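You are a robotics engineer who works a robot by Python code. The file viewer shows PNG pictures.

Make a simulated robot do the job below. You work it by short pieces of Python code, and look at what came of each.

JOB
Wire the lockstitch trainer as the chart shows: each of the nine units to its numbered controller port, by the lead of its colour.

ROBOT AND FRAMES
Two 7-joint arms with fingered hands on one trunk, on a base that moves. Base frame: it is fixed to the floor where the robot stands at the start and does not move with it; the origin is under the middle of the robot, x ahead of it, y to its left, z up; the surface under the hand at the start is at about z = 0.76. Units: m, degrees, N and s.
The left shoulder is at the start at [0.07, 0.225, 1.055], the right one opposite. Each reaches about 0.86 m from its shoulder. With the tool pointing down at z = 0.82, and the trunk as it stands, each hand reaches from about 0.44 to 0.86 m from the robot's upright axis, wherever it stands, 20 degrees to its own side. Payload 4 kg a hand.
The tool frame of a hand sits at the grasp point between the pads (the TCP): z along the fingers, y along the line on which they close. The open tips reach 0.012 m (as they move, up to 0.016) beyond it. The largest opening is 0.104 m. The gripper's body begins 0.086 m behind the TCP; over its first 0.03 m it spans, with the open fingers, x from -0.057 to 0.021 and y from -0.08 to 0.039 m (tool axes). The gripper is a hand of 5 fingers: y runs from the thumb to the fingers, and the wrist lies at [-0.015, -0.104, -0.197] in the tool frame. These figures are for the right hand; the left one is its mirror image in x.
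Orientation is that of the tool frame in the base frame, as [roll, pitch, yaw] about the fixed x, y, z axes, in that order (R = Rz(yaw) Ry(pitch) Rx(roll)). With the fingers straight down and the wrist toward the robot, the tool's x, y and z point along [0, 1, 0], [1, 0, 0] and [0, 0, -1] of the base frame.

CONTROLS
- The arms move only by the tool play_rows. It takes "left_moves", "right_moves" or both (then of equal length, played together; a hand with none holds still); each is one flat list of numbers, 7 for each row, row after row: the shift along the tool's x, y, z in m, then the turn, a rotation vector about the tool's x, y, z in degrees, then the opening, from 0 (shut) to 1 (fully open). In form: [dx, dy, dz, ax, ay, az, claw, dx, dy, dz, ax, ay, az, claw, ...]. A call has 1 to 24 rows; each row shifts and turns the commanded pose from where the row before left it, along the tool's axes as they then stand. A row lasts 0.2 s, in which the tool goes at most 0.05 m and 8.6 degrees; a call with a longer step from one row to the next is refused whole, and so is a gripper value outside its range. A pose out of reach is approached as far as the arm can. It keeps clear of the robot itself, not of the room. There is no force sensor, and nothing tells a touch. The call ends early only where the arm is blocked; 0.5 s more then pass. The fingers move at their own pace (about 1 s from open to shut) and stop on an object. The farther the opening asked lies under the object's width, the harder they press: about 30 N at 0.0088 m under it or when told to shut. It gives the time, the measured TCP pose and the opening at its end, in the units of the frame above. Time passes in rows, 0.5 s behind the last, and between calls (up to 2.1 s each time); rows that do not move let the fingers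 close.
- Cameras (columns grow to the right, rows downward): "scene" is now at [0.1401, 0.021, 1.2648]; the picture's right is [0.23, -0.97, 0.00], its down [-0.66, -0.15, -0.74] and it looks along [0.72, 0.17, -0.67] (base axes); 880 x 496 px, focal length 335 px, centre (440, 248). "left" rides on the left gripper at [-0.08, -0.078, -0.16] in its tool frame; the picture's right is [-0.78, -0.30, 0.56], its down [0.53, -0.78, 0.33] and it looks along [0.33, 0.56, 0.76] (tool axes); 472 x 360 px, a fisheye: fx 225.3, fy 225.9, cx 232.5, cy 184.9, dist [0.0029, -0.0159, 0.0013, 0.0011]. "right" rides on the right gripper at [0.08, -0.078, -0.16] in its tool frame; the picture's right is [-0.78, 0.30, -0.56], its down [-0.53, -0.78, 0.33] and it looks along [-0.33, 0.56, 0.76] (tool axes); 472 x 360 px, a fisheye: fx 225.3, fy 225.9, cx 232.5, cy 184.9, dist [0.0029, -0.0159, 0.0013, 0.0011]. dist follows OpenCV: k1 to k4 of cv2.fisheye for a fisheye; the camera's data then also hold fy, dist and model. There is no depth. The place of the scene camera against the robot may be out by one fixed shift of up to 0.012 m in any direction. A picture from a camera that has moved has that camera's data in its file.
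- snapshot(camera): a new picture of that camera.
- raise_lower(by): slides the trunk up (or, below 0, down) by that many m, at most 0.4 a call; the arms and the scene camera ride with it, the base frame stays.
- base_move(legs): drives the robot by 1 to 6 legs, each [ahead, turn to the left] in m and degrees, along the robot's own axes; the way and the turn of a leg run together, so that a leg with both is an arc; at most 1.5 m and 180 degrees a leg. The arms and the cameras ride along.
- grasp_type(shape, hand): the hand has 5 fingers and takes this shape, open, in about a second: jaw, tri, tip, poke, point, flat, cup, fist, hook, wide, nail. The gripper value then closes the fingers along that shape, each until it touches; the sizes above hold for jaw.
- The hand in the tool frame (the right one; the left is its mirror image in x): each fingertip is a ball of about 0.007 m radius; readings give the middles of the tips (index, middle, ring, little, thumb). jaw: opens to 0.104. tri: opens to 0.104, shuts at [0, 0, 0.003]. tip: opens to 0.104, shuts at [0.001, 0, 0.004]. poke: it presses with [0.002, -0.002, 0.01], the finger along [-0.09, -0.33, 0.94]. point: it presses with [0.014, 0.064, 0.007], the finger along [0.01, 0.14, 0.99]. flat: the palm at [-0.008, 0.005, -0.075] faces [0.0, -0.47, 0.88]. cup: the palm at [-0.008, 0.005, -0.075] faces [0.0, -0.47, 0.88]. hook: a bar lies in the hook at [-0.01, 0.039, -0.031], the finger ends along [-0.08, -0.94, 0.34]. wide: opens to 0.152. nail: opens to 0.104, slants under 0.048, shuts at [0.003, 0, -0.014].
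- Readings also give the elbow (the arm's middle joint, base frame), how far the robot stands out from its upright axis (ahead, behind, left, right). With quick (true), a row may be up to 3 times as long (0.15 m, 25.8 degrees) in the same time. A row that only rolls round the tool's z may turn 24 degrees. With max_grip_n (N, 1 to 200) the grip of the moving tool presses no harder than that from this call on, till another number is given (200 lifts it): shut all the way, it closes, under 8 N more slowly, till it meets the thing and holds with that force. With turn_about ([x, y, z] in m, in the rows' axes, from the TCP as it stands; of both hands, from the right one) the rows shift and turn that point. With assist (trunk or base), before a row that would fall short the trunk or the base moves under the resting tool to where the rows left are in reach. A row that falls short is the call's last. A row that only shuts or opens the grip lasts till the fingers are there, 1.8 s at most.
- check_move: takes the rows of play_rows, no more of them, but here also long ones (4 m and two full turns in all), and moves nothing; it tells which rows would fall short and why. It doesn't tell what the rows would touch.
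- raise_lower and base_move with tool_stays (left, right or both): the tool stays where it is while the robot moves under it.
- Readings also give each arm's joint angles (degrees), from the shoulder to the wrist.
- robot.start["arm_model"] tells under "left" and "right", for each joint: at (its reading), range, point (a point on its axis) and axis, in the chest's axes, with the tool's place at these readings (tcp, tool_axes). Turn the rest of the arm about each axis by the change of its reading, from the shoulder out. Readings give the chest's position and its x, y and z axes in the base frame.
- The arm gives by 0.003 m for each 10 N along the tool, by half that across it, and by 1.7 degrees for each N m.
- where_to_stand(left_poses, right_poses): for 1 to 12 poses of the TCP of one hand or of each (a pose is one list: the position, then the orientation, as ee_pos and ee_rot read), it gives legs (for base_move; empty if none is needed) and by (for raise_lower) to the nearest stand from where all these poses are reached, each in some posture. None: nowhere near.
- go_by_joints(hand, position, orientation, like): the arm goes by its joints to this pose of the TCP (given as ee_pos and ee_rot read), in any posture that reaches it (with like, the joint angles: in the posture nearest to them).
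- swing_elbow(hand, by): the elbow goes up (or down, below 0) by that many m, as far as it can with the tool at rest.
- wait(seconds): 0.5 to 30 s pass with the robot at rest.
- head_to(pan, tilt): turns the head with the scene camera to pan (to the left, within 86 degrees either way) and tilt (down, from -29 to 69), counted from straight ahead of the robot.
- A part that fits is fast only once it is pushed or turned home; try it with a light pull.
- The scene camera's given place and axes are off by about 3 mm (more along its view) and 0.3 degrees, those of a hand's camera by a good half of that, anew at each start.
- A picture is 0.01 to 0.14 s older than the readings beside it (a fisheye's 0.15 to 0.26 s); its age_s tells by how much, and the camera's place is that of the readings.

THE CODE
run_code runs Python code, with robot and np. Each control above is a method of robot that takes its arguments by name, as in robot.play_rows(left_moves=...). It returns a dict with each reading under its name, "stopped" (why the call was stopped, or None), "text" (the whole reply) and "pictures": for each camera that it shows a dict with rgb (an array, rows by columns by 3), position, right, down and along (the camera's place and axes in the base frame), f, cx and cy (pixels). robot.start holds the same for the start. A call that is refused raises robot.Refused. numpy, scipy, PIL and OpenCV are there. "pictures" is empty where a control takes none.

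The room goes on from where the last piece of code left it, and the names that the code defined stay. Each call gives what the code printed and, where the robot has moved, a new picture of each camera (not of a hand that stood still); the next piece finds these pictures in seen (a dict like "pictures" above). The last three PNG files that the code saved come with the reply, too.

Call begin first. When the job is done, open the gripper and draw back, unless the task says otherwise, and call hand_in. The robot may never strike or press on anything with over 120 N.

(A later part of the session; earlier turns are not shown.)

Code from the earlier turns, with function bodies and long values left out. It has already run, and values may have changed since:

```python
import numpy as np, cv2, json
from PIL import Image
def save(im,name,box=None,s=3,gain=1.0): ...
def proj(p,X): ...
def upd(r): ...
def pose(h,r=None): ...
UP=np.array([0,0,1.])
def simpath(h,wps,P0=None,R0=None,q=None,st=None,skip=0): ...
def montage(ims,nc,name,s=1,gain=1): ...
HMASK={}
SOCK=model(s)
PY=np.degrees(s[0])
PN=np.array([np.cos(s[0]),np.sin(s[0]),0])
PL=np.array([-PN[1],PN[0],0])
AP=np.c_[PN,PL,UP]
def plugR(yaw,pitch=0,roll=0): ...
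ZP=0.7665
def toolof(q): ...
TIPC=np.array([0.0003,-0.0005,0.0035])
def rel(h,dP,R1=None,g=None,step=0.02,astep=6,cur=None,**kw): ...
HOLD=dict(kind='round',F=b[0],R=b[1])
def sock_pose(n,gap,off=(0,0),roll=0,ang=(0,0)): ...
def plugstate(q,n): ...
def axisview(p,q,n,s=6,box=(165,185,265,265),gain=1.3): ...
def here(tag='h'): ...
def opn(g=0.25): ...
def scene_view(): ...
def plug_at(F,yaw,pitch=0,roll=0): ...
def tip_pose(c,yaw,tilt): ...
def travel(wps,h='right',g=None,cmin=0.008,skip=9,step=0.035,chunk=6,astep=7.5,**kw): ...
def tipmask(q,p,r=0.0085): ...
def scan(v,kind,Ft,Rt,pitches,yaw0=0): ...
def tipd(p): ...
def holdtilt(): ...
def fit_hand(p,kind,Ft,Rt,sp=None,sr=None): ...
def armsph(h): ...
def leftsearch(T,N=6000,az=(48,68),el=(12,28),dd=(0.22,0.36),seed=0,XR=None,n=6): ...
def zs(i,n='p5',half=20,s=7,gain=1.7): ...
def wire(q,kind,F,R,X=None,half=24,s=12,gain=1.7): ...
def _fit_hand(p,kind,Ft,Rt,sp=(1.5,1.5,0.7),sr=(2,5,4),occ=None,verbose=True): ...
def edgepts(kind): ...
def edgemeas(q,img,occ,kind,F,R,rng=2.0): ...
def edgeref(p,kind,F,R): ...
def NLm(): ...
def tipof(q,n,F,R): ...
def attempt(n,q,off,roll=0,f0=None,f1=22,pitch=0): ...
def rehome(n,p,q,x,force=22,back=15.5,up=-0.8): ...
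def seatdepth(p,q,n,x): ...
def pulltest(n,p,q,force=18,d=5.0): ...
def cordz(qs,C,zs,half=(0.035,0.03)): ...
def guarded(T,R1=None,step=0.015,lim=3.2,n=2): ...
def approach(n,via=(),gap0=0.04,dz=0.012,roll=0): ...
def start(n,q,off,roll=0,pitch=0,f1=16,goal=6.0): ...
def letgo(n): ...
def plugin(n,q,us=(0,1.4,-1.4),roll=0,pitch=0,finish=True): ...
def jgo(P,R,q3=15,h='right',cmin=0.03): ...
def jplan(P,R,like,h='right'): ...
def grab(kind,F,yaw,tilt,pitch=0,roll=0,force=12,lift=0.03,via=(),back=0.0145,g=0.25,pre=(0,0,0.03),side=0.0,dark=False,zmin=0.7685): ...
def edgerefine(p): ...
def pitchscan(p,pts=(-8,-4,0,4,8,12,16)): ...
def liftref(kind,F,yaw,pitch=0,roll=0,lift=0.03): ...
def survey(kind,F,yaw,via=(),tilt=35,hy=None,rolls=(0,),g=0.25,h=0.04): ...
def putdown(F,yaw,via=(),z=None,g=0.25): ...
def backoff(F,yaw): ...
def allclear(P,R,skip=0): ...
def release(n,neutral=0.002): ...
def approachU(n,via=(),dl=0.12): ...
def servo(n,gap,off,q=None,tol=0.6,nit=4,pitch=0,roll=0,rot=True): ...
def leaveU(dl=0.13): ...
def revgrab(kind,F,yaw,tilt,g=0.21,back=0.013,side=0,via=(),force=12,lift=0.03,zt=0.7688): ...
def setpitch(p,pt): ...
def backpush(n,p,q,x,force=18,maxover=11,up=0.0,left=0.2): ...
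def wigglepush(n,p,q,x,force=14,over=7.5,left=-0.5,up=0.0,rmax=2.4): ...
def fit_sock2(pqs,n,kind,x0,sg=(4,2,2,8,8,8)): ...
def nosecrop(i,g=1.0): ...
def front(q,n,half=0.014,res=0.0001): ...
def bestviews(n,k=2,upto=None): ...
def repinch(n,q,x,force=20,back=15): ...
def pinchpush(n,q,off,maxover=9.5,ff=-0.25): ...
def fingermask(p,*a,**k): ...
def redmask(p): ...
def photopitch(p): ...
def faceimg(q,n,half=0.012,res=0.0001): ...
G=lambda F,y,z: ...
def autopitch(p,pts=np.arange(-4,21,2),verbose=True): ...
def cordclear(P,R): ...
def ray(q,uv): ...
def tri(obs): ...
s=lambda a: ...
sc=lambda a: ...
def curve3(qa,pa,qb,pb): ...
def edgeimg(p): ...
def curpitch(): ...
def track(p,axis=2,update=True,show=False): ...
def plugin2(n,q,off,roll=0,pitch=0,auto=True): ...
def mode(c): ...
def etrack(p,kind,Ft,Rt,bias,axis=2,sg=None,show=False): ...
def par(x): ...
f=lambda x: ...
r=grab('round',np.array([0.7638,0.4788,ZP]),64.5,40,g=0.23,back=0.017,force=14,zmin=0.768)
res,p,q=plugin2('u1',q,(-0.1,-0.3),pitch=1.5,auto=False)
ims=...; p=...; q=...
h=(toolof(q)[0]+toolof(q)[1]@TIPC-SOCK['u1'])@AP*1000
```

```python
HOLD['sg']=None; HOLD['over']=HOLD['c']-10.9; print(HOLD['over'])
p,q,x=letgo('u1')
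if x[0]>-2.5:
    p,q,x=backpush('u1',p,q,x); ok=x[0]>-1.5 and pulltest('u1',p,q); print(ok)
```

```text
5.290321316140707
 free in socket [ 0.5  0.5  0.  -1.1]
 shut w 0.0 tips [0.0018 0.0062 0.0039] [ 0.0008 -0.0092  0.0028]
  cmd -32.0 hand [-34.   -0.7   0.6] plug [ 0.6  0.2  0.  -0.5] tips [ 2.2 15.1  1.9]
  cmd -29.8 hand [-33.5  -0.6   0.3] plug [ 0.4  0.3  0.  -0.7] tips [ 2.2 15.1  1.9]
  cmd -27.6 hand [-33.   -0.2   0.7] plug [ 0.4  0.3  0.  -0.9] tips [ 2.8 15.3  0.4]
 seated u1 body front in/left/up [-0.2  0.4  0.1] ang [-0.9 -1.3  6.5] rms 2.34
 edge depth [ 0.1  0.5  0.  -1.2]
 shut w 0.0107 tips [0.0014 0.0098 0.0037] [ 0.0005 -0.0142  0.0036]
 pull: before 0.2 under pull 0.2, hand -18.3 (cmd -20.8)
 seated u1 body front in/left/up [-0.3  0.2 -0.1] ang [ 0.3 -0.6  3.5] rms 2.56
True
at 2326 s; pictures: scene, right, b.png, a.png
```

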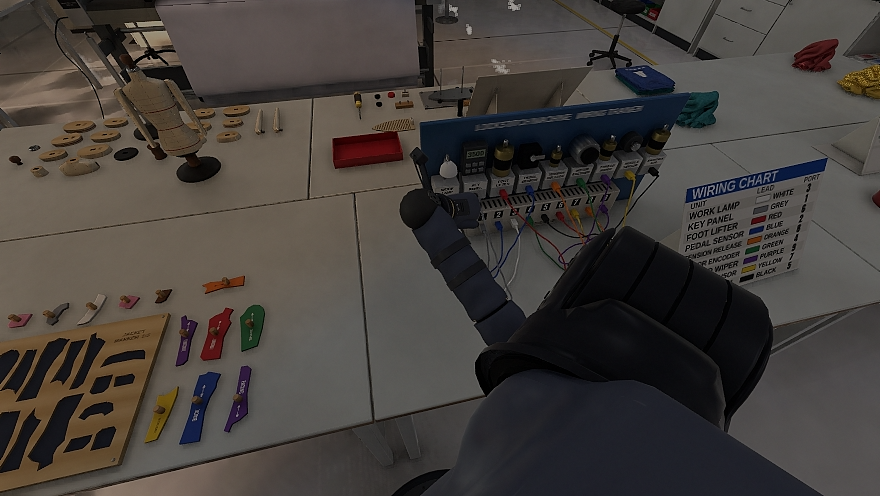

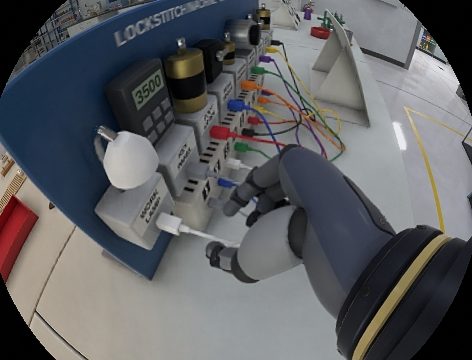

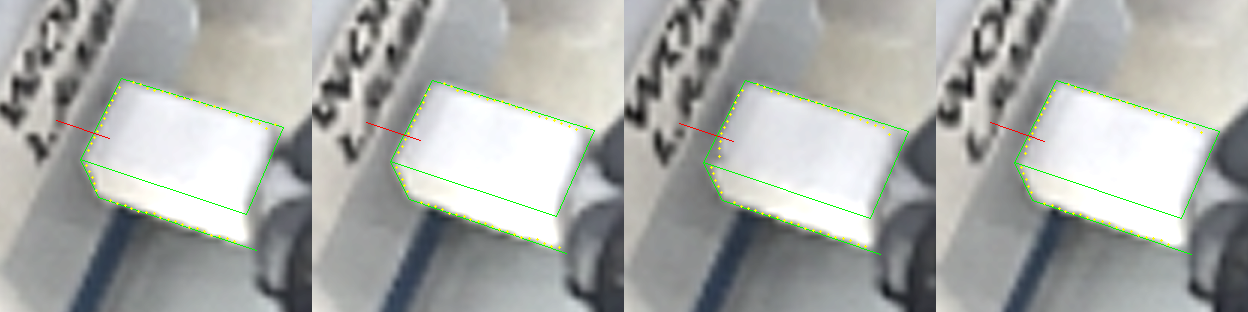

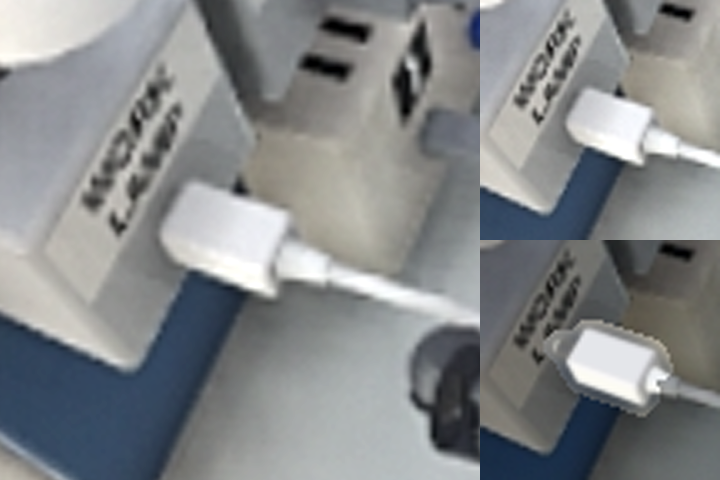

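```python
P,R=pose('right')
travel([(P+UP*0.03-PN*0.025,R)],step=0.02); VV=[]
for s_ in (0.27,0.17,0.07,-0.03,-0.12):
    c_=SOCK['p5']+PL*s_-PN*0.105; c_[2]=0.985
    P,R=tip_pose(c_,PY,27)
    try: travel([(P,R)],step=0.03); VV.append(here('v')); print(s_,VV[-1][1].get('n'),allclear(P,R,0))
    except RuntimeError as e: print(s_,e); break
montage([v[0]['rgb'] for v in VV],3,'a.png')
```

```text
travel err [-0.1  0.6  0.1] q [4, 14, 16, 115, -36, -101, 110] clear (0.107, 'lamp', 10)
 travel err [-2.   0.3  1.7] q [9, 13, 22, 113, -36, -107, 97] clear (0.102, 'lamp', 10)
0.27 9 {}
 travel err [ 1.3 -1.2 -1. ] q [4, 15, 39, 113, -28, -98, 88] clear (0.122, 'units', 10)
0.17 12 {}
 travel err [-1.9  0.3 -0.7] q [-1, 21, 52, 108, -17, -92, 81] clear (0.124, 'units', 10)
0.07 12 {}
 travel err [ 0.2 -1.1  0.8] q [-5, 28, 64, 97, -8, -83, 74] clear (0.123, 'units', 10)
-0.03 16 {}
 travel err [-0.1  0.5  0.1] q [-7, 36, 72, 83, -2, -74, 69] clear (0.043, 'chart', 9)
-0.12 10 {'chart': (0.042, 9)}
at 2336 s; pictures: scene, right, a.png
```

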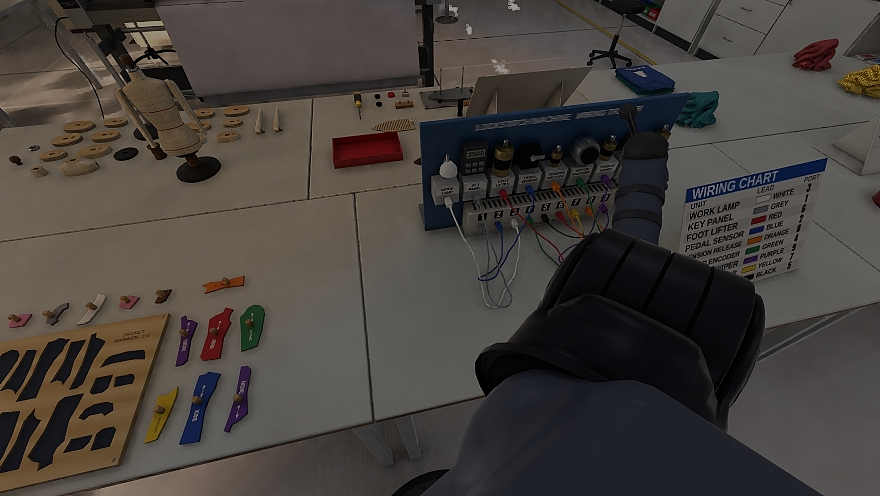

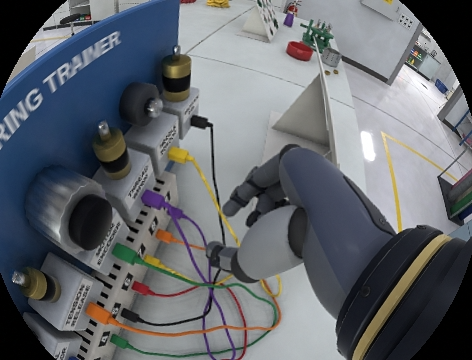

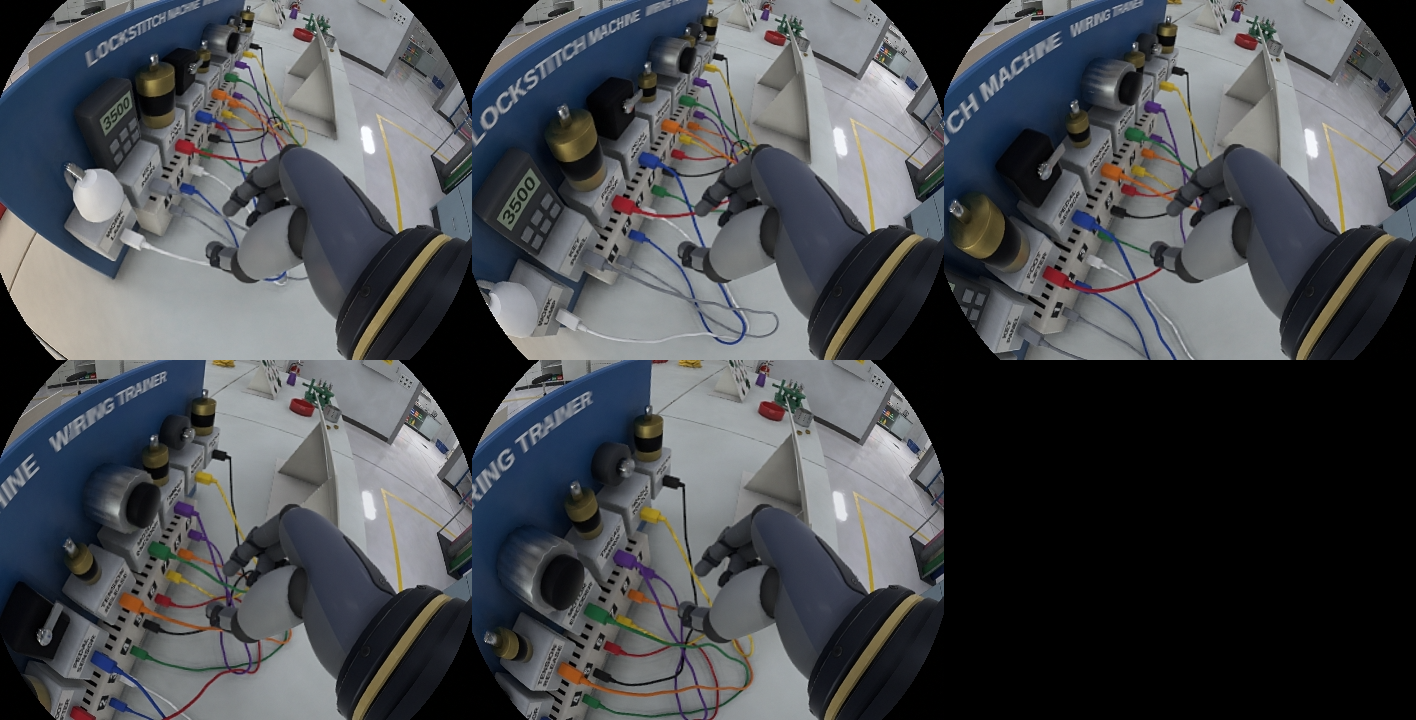

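```python
KIND={**{n:'round' for n in ['u1','u3','u5','u7','u9','p3','p5','p6','p8','p9']},**{n:'rect' for n in ['u2','u4','u6','u8','p1','p2','p4','p7']}}
ims=[]
for n in ['u%d'%i for i in range(1,10)]+['p%d'%i for i in range(1,10)]:
    C=SOCK[n]-PN*0.013; sc_=[]
    for i,(p,q) in enumerate(VV):
        u=proj(q,C); d=np.linalg.norm(q['position']-C)
        if not(25<u[0]<440 and 20<u[1]<340) or HMASK['right'][int(u[1]),int(u[0])]>0: continue
        if n[0]=='p':
            du=min(np.linalg.norm(proj(q,SOCK['u%d'%k]-PN*t)-u) for k in range(1,10) for t in (0.005,0.015,0.025))
            if du<14: continue
        sc_.append((d,i))
    sel=[VV[i] for d,i in sorted(sc_)[:2]]
    x=fit_sock2(sel,n,KIND[n],[0]*6,sg=(4,0.7,0.7,3,3,8))
    q=sel[0][1]; hf=22 if n[0]=='u' else 16
    im=cv2.resize(wire(q,KIND[n],SOCK[n],plugR(PY),X=C,half=hf,s=6,gain=1.35),(236,236)); cv2.putText(im,'%s %.1f'%(n,x[0]),(3,16),0,0.55,(255,255,0),2); ims.append(im)
montage(ims,6,'a.png')
```

```text
pose u1 [-1.1 -0.  -0.  -0.5  1.9  2.4] sd [0.1 0.1 0.2 0.2 0.5 0.8] rms 2.46
Traceback (most recent call last):
  File "code341", line 13, in <module>
    x=fit_sock2(sel,n,KIND[n],[0]*6,sg=(4,0.7,0.7,3,3,8))
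  File "code235", line 7, in fit_sock2
    x,sd,rms,Ss=pfit([q for p,q in pqs],kind,par,np.array(x0,float),[.2,.2,.2,.6,.6,1],occ=[fingermask(p) for p,q in pqs],prior=lambda x:(x-x0)/np.array(sg),outer=4)
                ~~~~^^^^^^^^^^^^^^^^^^^^^^^^^^^^^^^^^^^^^^^^^^^^^^^^^^^^^^^^^^^^^^^^^^^^^^^^^^^^^^^^^^^^^^^^^^^^^^^^^^^^^^^^^^^^^^^^^^^^^^^^^^^^^^^^^^^^^^^^^^^^^^^^^
  File "code20", line 67, in pfit
    Ss=[setup(p,kind,*par(x,i),occ[i] if occ else None,5 if ou==0 else 3.5) for i,p in enumerate(views)]
        ~~~~~^^^^^^^^^^^^^^^^^^^^^^^^^^^^^^^^^^^^^^^^^^^^^^^^^^^^^^^^^^^^^^
  File "code20", line 49, in setup
    else: m&=~occ[u0[1]:u0[1]+sz,u0[0]:u0[0]+sz]
          ^^^^^^^^^^^^^^^^^^^^^^^^^^^^^^^^^^^^^^
ValueError: operands could not be broadcast together with shapes (66,66) (60,66) (66,66)
at 2336 s; pictures: none, as the robot has not moved
```

```python
def checkall(VV,names,out):
    ims=[]
    for n in names:
        C=SOCK[n]-PN*0.013; sc_=[]
        for i,(p,q) in enumerate(VV):
            u=proj(q,C); d=np.linalg.norm(q['position']-C)
            if not(45<u[0]<425 and 42<u[1]<315) or HMASK['right'][int(u[1]),int(u[0])]>0: continue
            if n[0]=='p':
                du=min(np.linalg.norm(proj(q,SOCK['u%d'%k]-PN*t)-u) for k in range(1,10) for t in (0.005,0.015,0.025))
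                if du<14: continue
            sc_.append((d,i))
        sel=[VV[i] for d,i in sorted(sc_)[:2]]
        if not sel: print(n,'no view'); continue
        try: x=fit_sock2(sel,n,KIND[n],[0]*6,sg=(4,0.7,0.7,3,3,8))
        except Exception as e: print(n,e); x=[np.nan]
        q=sel[0][1]; hf=22 if n[0]=='u' else 16
        im=cv2.resize(wire(q,KIND[n],SOCK[n],plugR(PY),X=C,half=hf,s=6,gain=1.35),(236,236)); cv2.putText(im,'%s %.1f'%(n,x[0]),(3,16),0,0.55,(255,255,0),2); ims.append(im)
    montage(ims,6,out)
checkall(VV,['u%d'%i for i in range(1,10)]+['p%d'%i for i in range(1,10)],'a.png')
```

```text
pose u1 [ 0.2 -0.2  0.5  0.3 -4.3  7.4] sd [0.2 0.1 0.5 0.3 0.9 1.2] rms 2.64
 pose u2 [ 0.7 -0.4 -1.6  0.7 -3.9 -3.8] sd [0.2 0.2 0.3 0.4 0.7 1. ] rms 2.29
 pose u3 [-0.7  0.2  0.6  1.2  0.6  1.6] sd [0.1 0.1 0.3 0.3 0.7 0.8] rms 2.85
 pose u4 [ 0.2  0.1 -0.  -1.7 -1.4 -1.2] sd [0.1 0.1 0.2 0.2 0.5 0.7] rms 2.45
 pose u5 [-0.8  0.1 -0.7 -0.1  0.1  1.1] sd [0.1 0.1 0.3 0.2 0.6 0.8] rms 2.54
 pose u6 [ 0.8 -0.3 -1.4  0.6 -1.9 -5. ] sd [0.2 0.2 0.3 0.4 0.7 0.9] rms 2.32
 pose u7 [ 0.7  0.2  0.6  0.3 -3.   2.1] sd [0.2 0.2 0.3 0.5 0.8 1.7] rms 2.03
 pose u8 [ 0.8 -0.7 -0.1  3.  -2.2  3.4] sd [0.1 0.3 0.3 0.6 0.7 1.1] rms 2.37
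 pose u9 [ 0.9 -0.4  0.3  3.1 -1.6 -2.5] sd [0.1 0.3 0.2 0.9 0.8 1.9] rms 1.96
 pose p1 [  4.3   1.4  -1.    1.5   3.7 -10.7] sd [0.2 0.1 0.3 0.4 1.1 0.5] rms 2.46
 pose p2 [ 1.5  0.5  0.5  6.  -3.8 32.8] sd [0.1 0.1 0.3 0.3 0.7 0.8] rms 3.14
 pose p3 [ 0.7  2.   1.1  8.3 -6.1 17.4] sd [0.1 0.1 0.3 0.4 0.8 0.7] rms 3.16
 pose p4 [ 0.6  2.6 -0.9  4.2 -5.5 34.4] sd [0.2 0.1 0.3 0.4 1.  1.2] rms 3.17
 pose p5 [-0.6 -0.4 -0.   0.5 -0.2 -0.2] sd [0.2 0.1 0.4 0.3 1.2 1.4] rms 1.91
 pose p6 [-0.4  0.3  0.2  2.  -3.   6.7] sd [0.1 0.1 0.4 0.4 1.3 1.9] rms 1.99
 pose p7 [ 0.3 -0.5  0.  -0.3 -4.3  5.5] sd [0.2 0.2 0.4 0.4 1.2 1.4] rms 2.52
 pose p8 [-0.4 -0.3  1.3  1.6 -4.4  2.6] sd [0.2 0.2 0.4 0.6 1.4 2.3] rms 2.35
 pose p9 [ 0.3 -0.5 -0.4 -2.1 -3.   0.5] sd [0.2 0.2 0.4 1.  1.9 3.3] rms 2.39
at 2336 s; pictures: a.png
```

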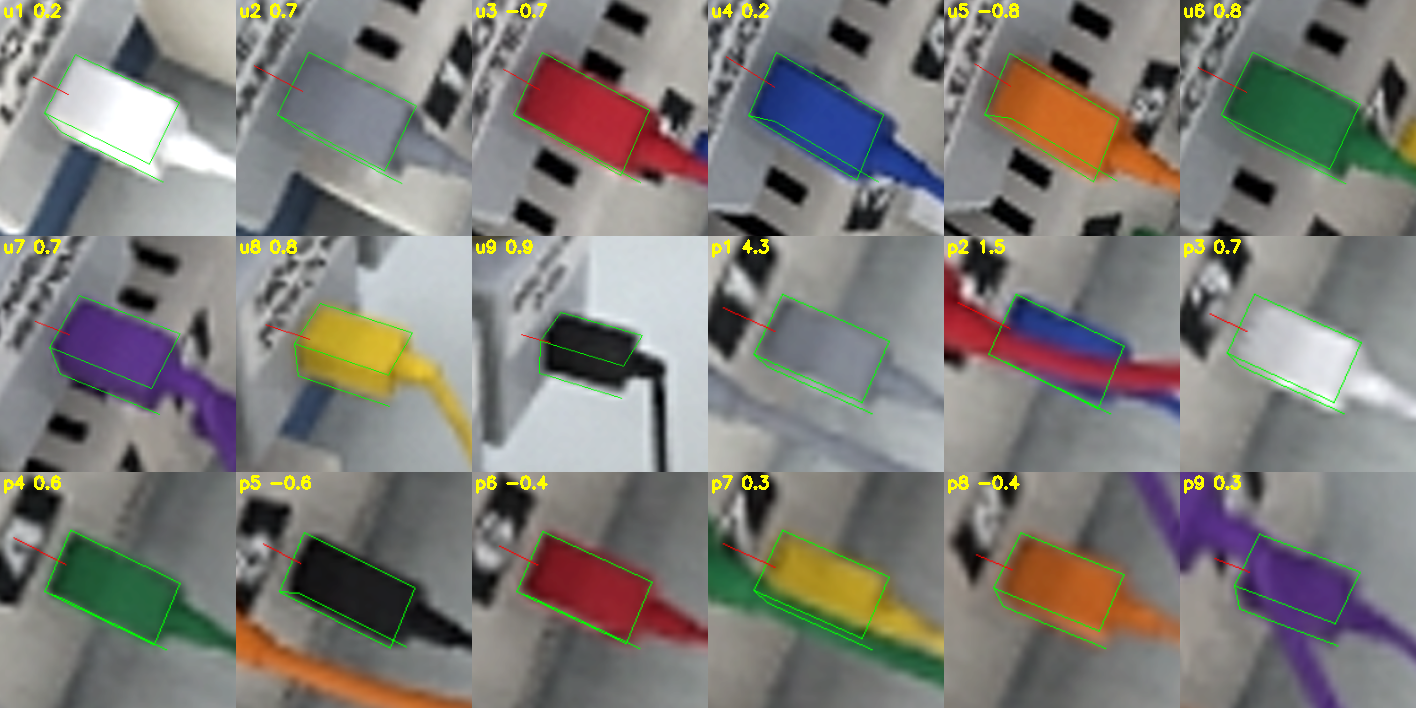

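```python
travel([tip_pose((0.74,0.12,0.99),PY,27),tip_pose((0.60,0.16,0.95),15,32)]); V2=[here('v')]
travel([tip_pose((0.62,0.30,0.93),25,35)]); V2.append(here('v'))
travel([tip_pose((0.55,0.14,0.92),40,32),tip_pose((0.47,0.0,0.88),35,45)]); pc,qc=here('chart')
save(pc['rgb'],'b.png',(200,0,440,200),4.5,1.1)
ims=[]
for n in ['p1','p2','p3','p4']:
    for p,q in V2+[VV[1]]:
        im=cv2.resize(wire(q,KIND[n],SOCK[n],plugR(PY),X=SOCK[n]-PN*0.013,half=16,s=6,gain=1.35),(220,220)); cv2.putText(im,n,(3,16),0,0.55,(255,255,0),2); ims.append(im)
montage(ims,6,'a.png')
qs=scene_view(); save(qs['rgb'],'c.png',(400,90,840,330),3,1.6)
```

```text
travel err [0.1 2.  1.4] q [-27, -3, 64, 130, 1, -71, 76] clear (0.196, 'chart', 10)
 travel err [-1.2 -0.1 -2.1] q [-38, 9, 31, 133, -14, -72, 106] clear (0.191, 'table', 9)
 travel err [ 2.2 -3.1 -1.6] q [-58, -2, 70, 88, 110, -29, -8] clear (0.128, 'table', 9)
 loc sc n 18 shift [-0.3  0.1 -0.3] [ 0.01 -0.01 -0.01] sd [1.8  1.53 1.76] res 0.06
at 2345 s; pictures: scene, right, b.png, a.png, c.png
```

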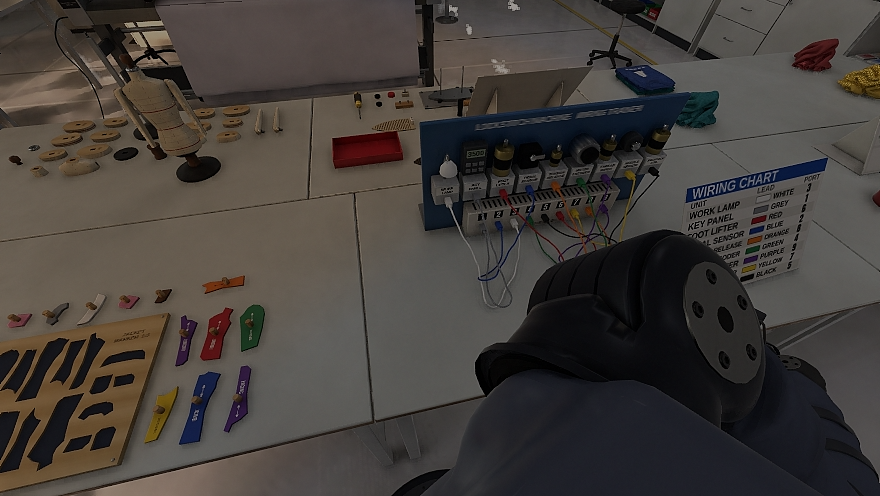

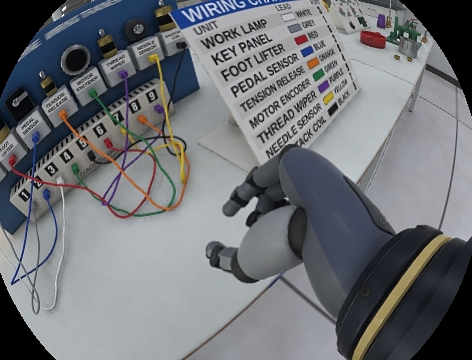

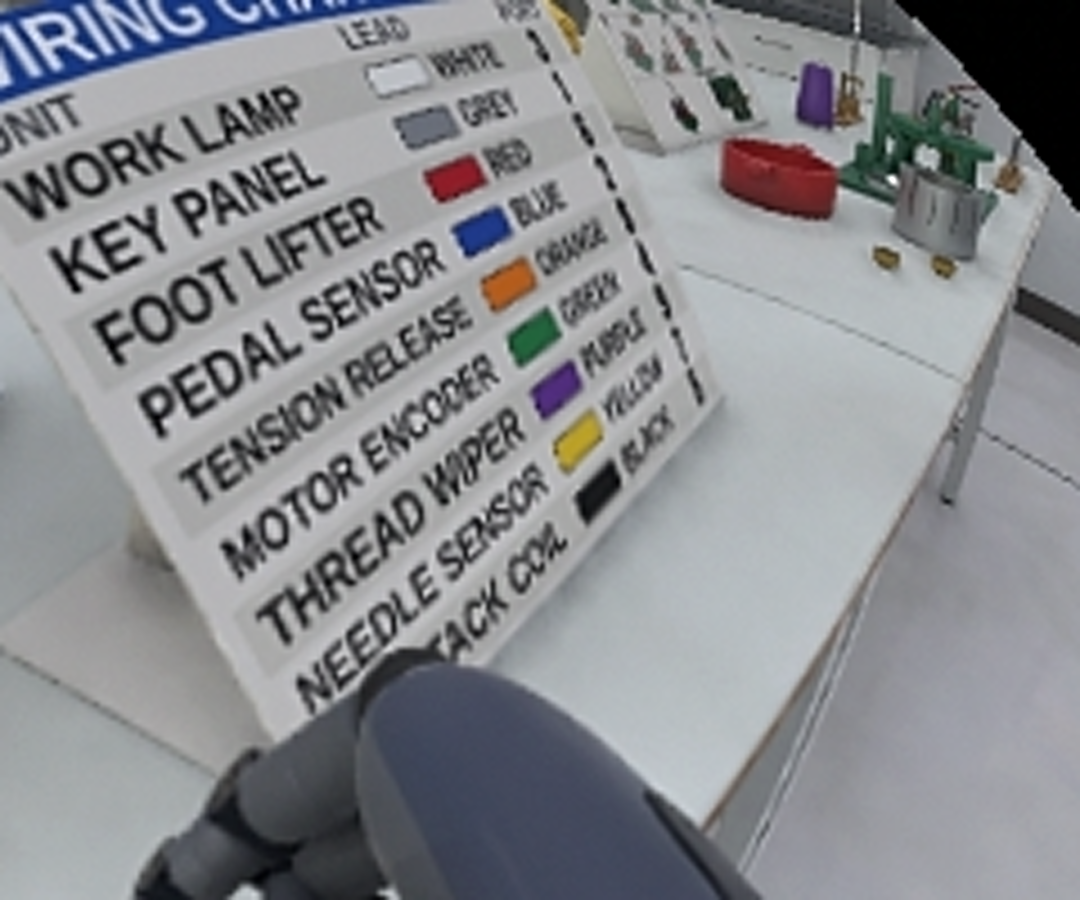

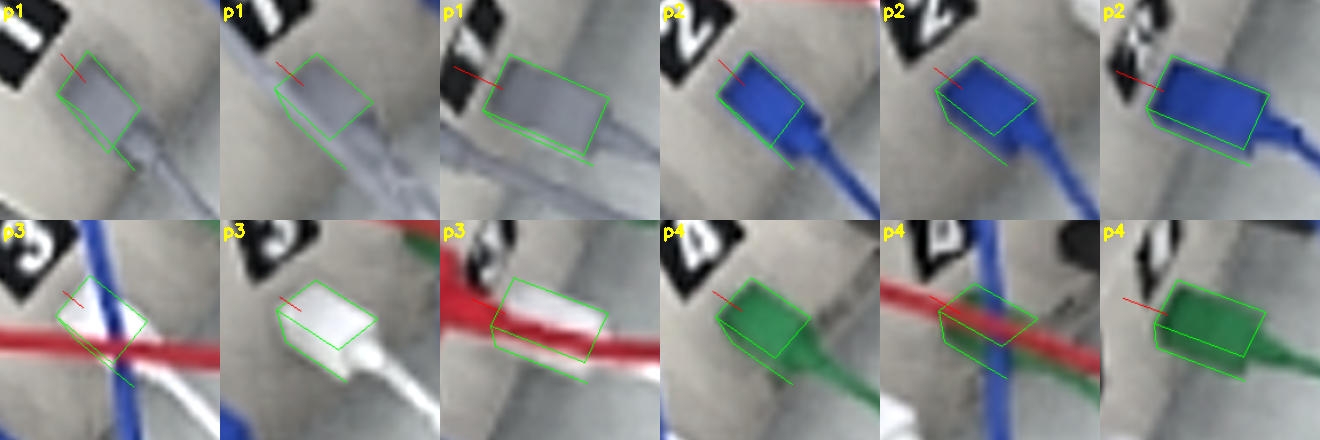

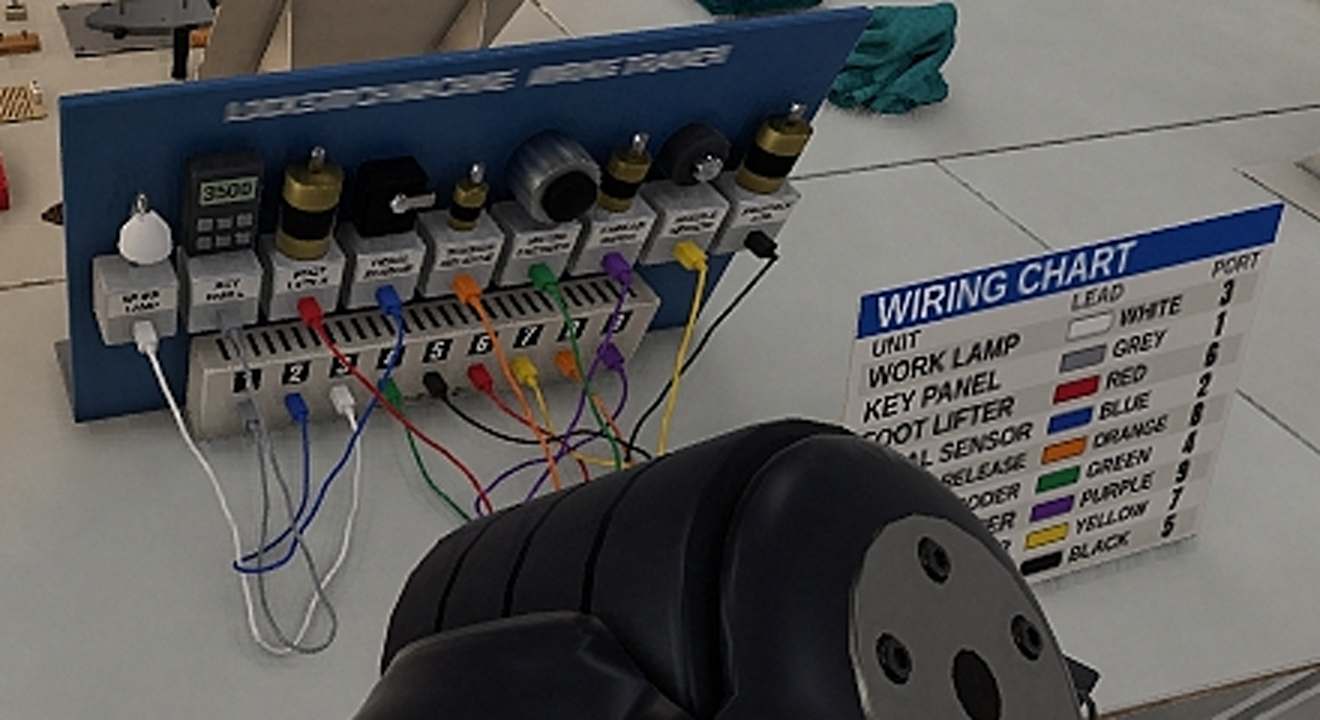

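```python
travel([tip_pose((0.45,0.02,0.95),45,35),tip_pose((0.42,0.03,1.02),55,30)],g=0.3)
opn(1.0); r=upd(robot.wait(seconds=5)); print(r['right_grip_width'],r['left_grip_width'],pose('left')[0],pose('right')[0])
p,q=here('end'); qs=scene_view()
save(robot.start['pictures']['scene']['rgb'],'a.png',None,1.6,1.5)
save(qs['rgb'],'b.png',None,1.6,1.5); save(p['rgb'],'c.png',(40,0,400,230),3.4,1.2)
```

```text
travel err [-0.2  1.2  3.5] q [-66, -8, 90, 110, 96, -58, 0] clear (0.27, 'chart', 9)
0.0983 0.0204 [0.3073 1.0134 1.1176] [0.4192 0.0292 1.0263]
 loc sc n 19 shift [-0.4 -0.1 -0. ] [ 0.02 -0.01  0.  ] sd [1.78 1.52 1.75] res 0.06
at 2358 s; pictures: scene, right, a.png, b.png, c.png
```

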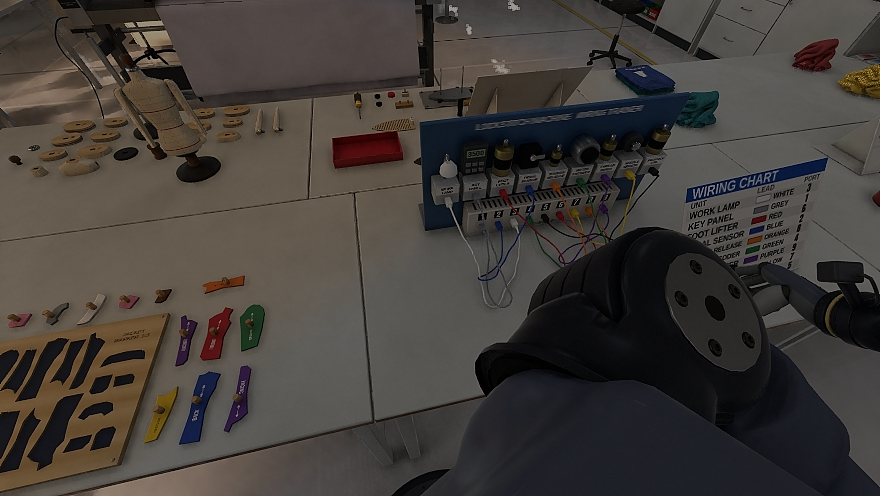

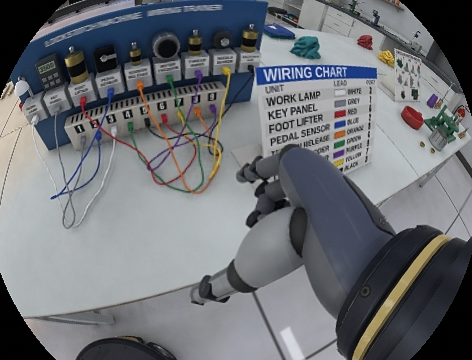

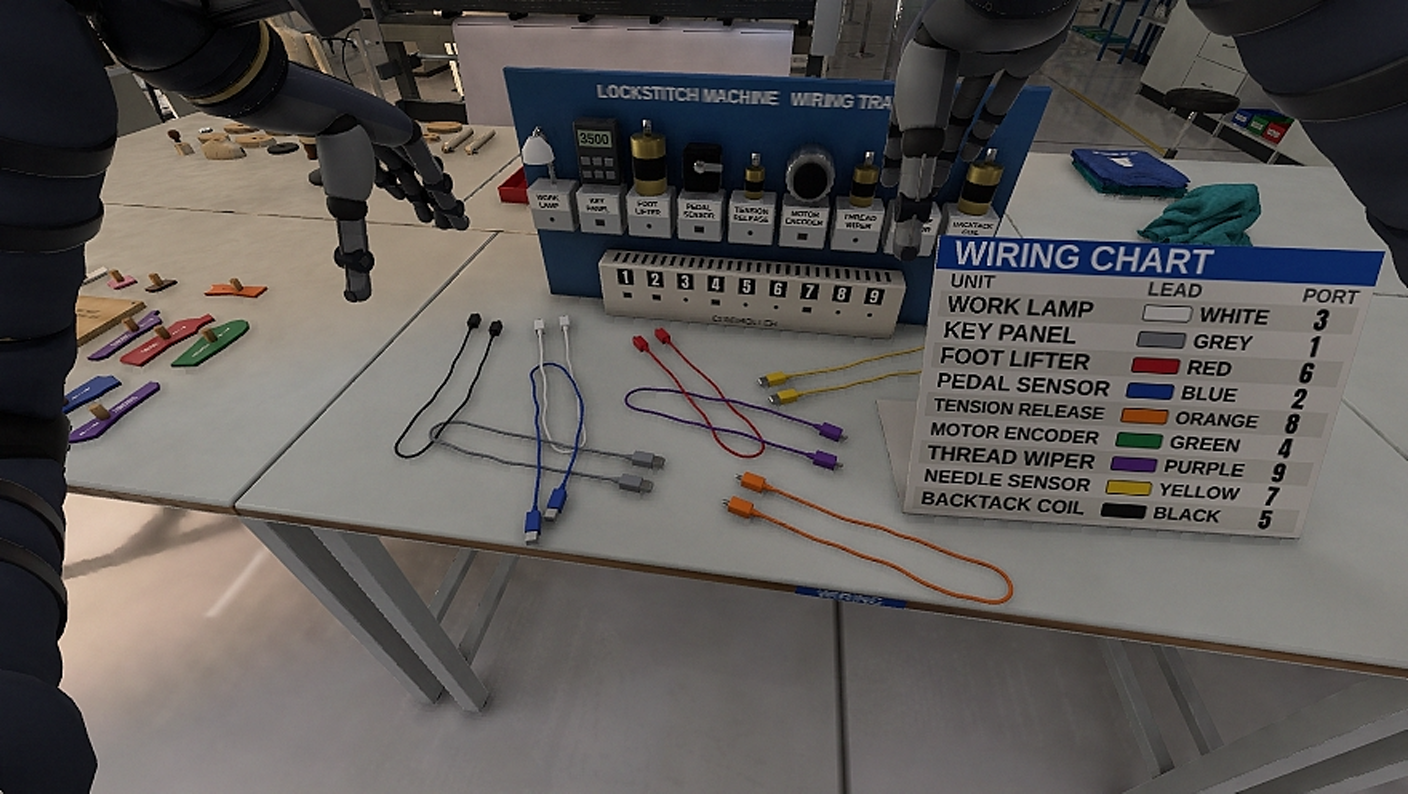

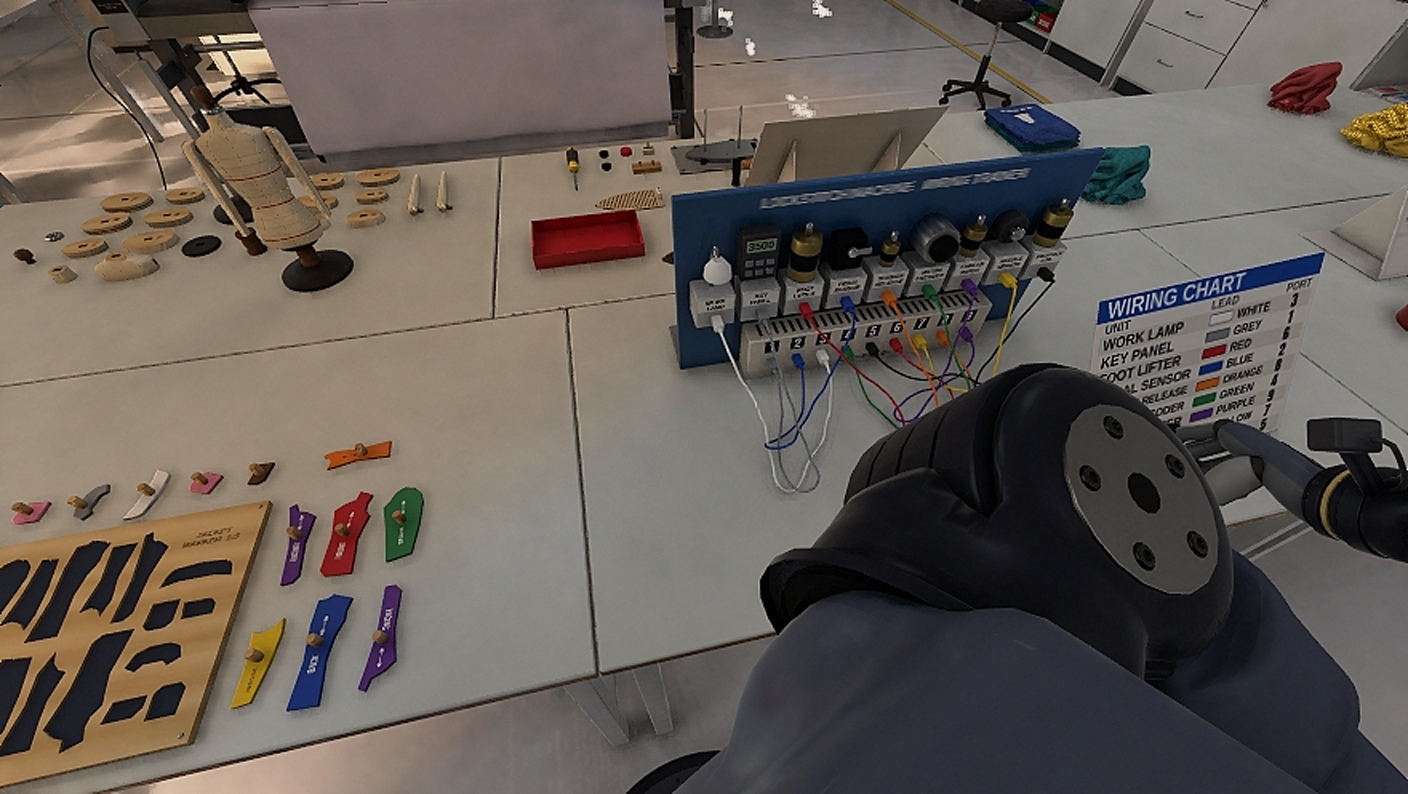

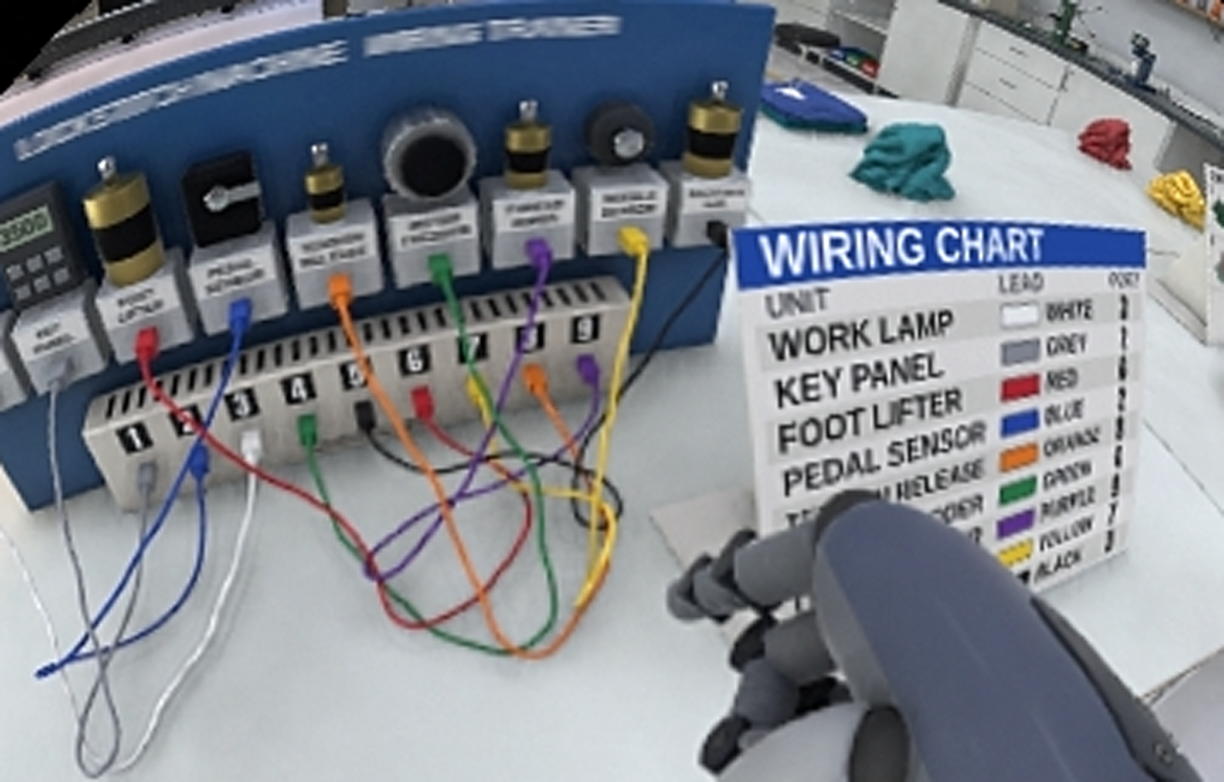

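```python
r=upd(robot.play_rows(left_moves=[0,0,0,0,0,0,1.0])); print(r['stopped'],r['left_grip_width'],r['right_grip_width'])
```

```text
None 0.0973 0.0983
at 2363 s; pictures: scene, left
```

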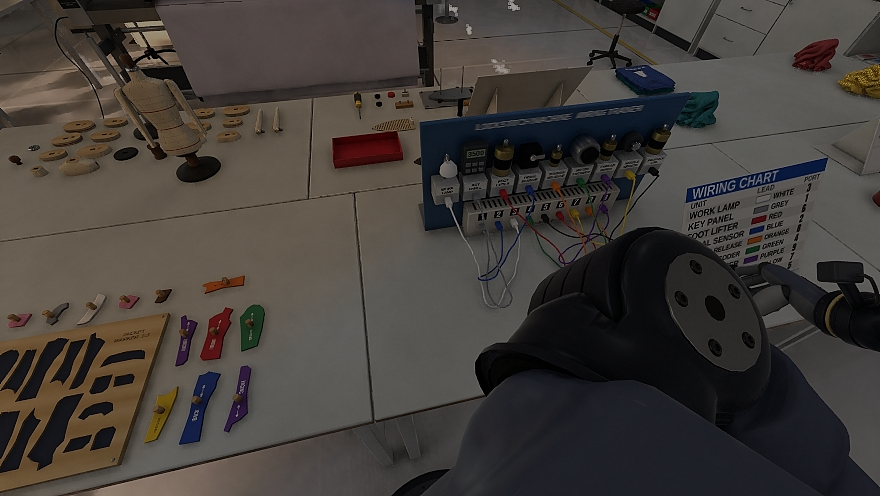

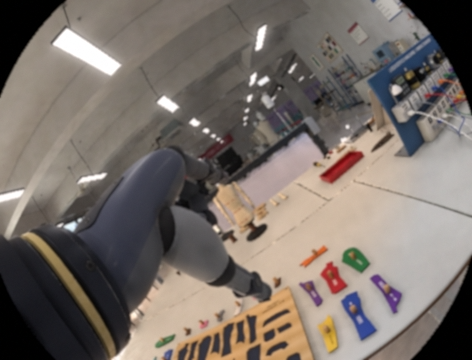

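Request:
hand_in()

```text
Handed in.
```

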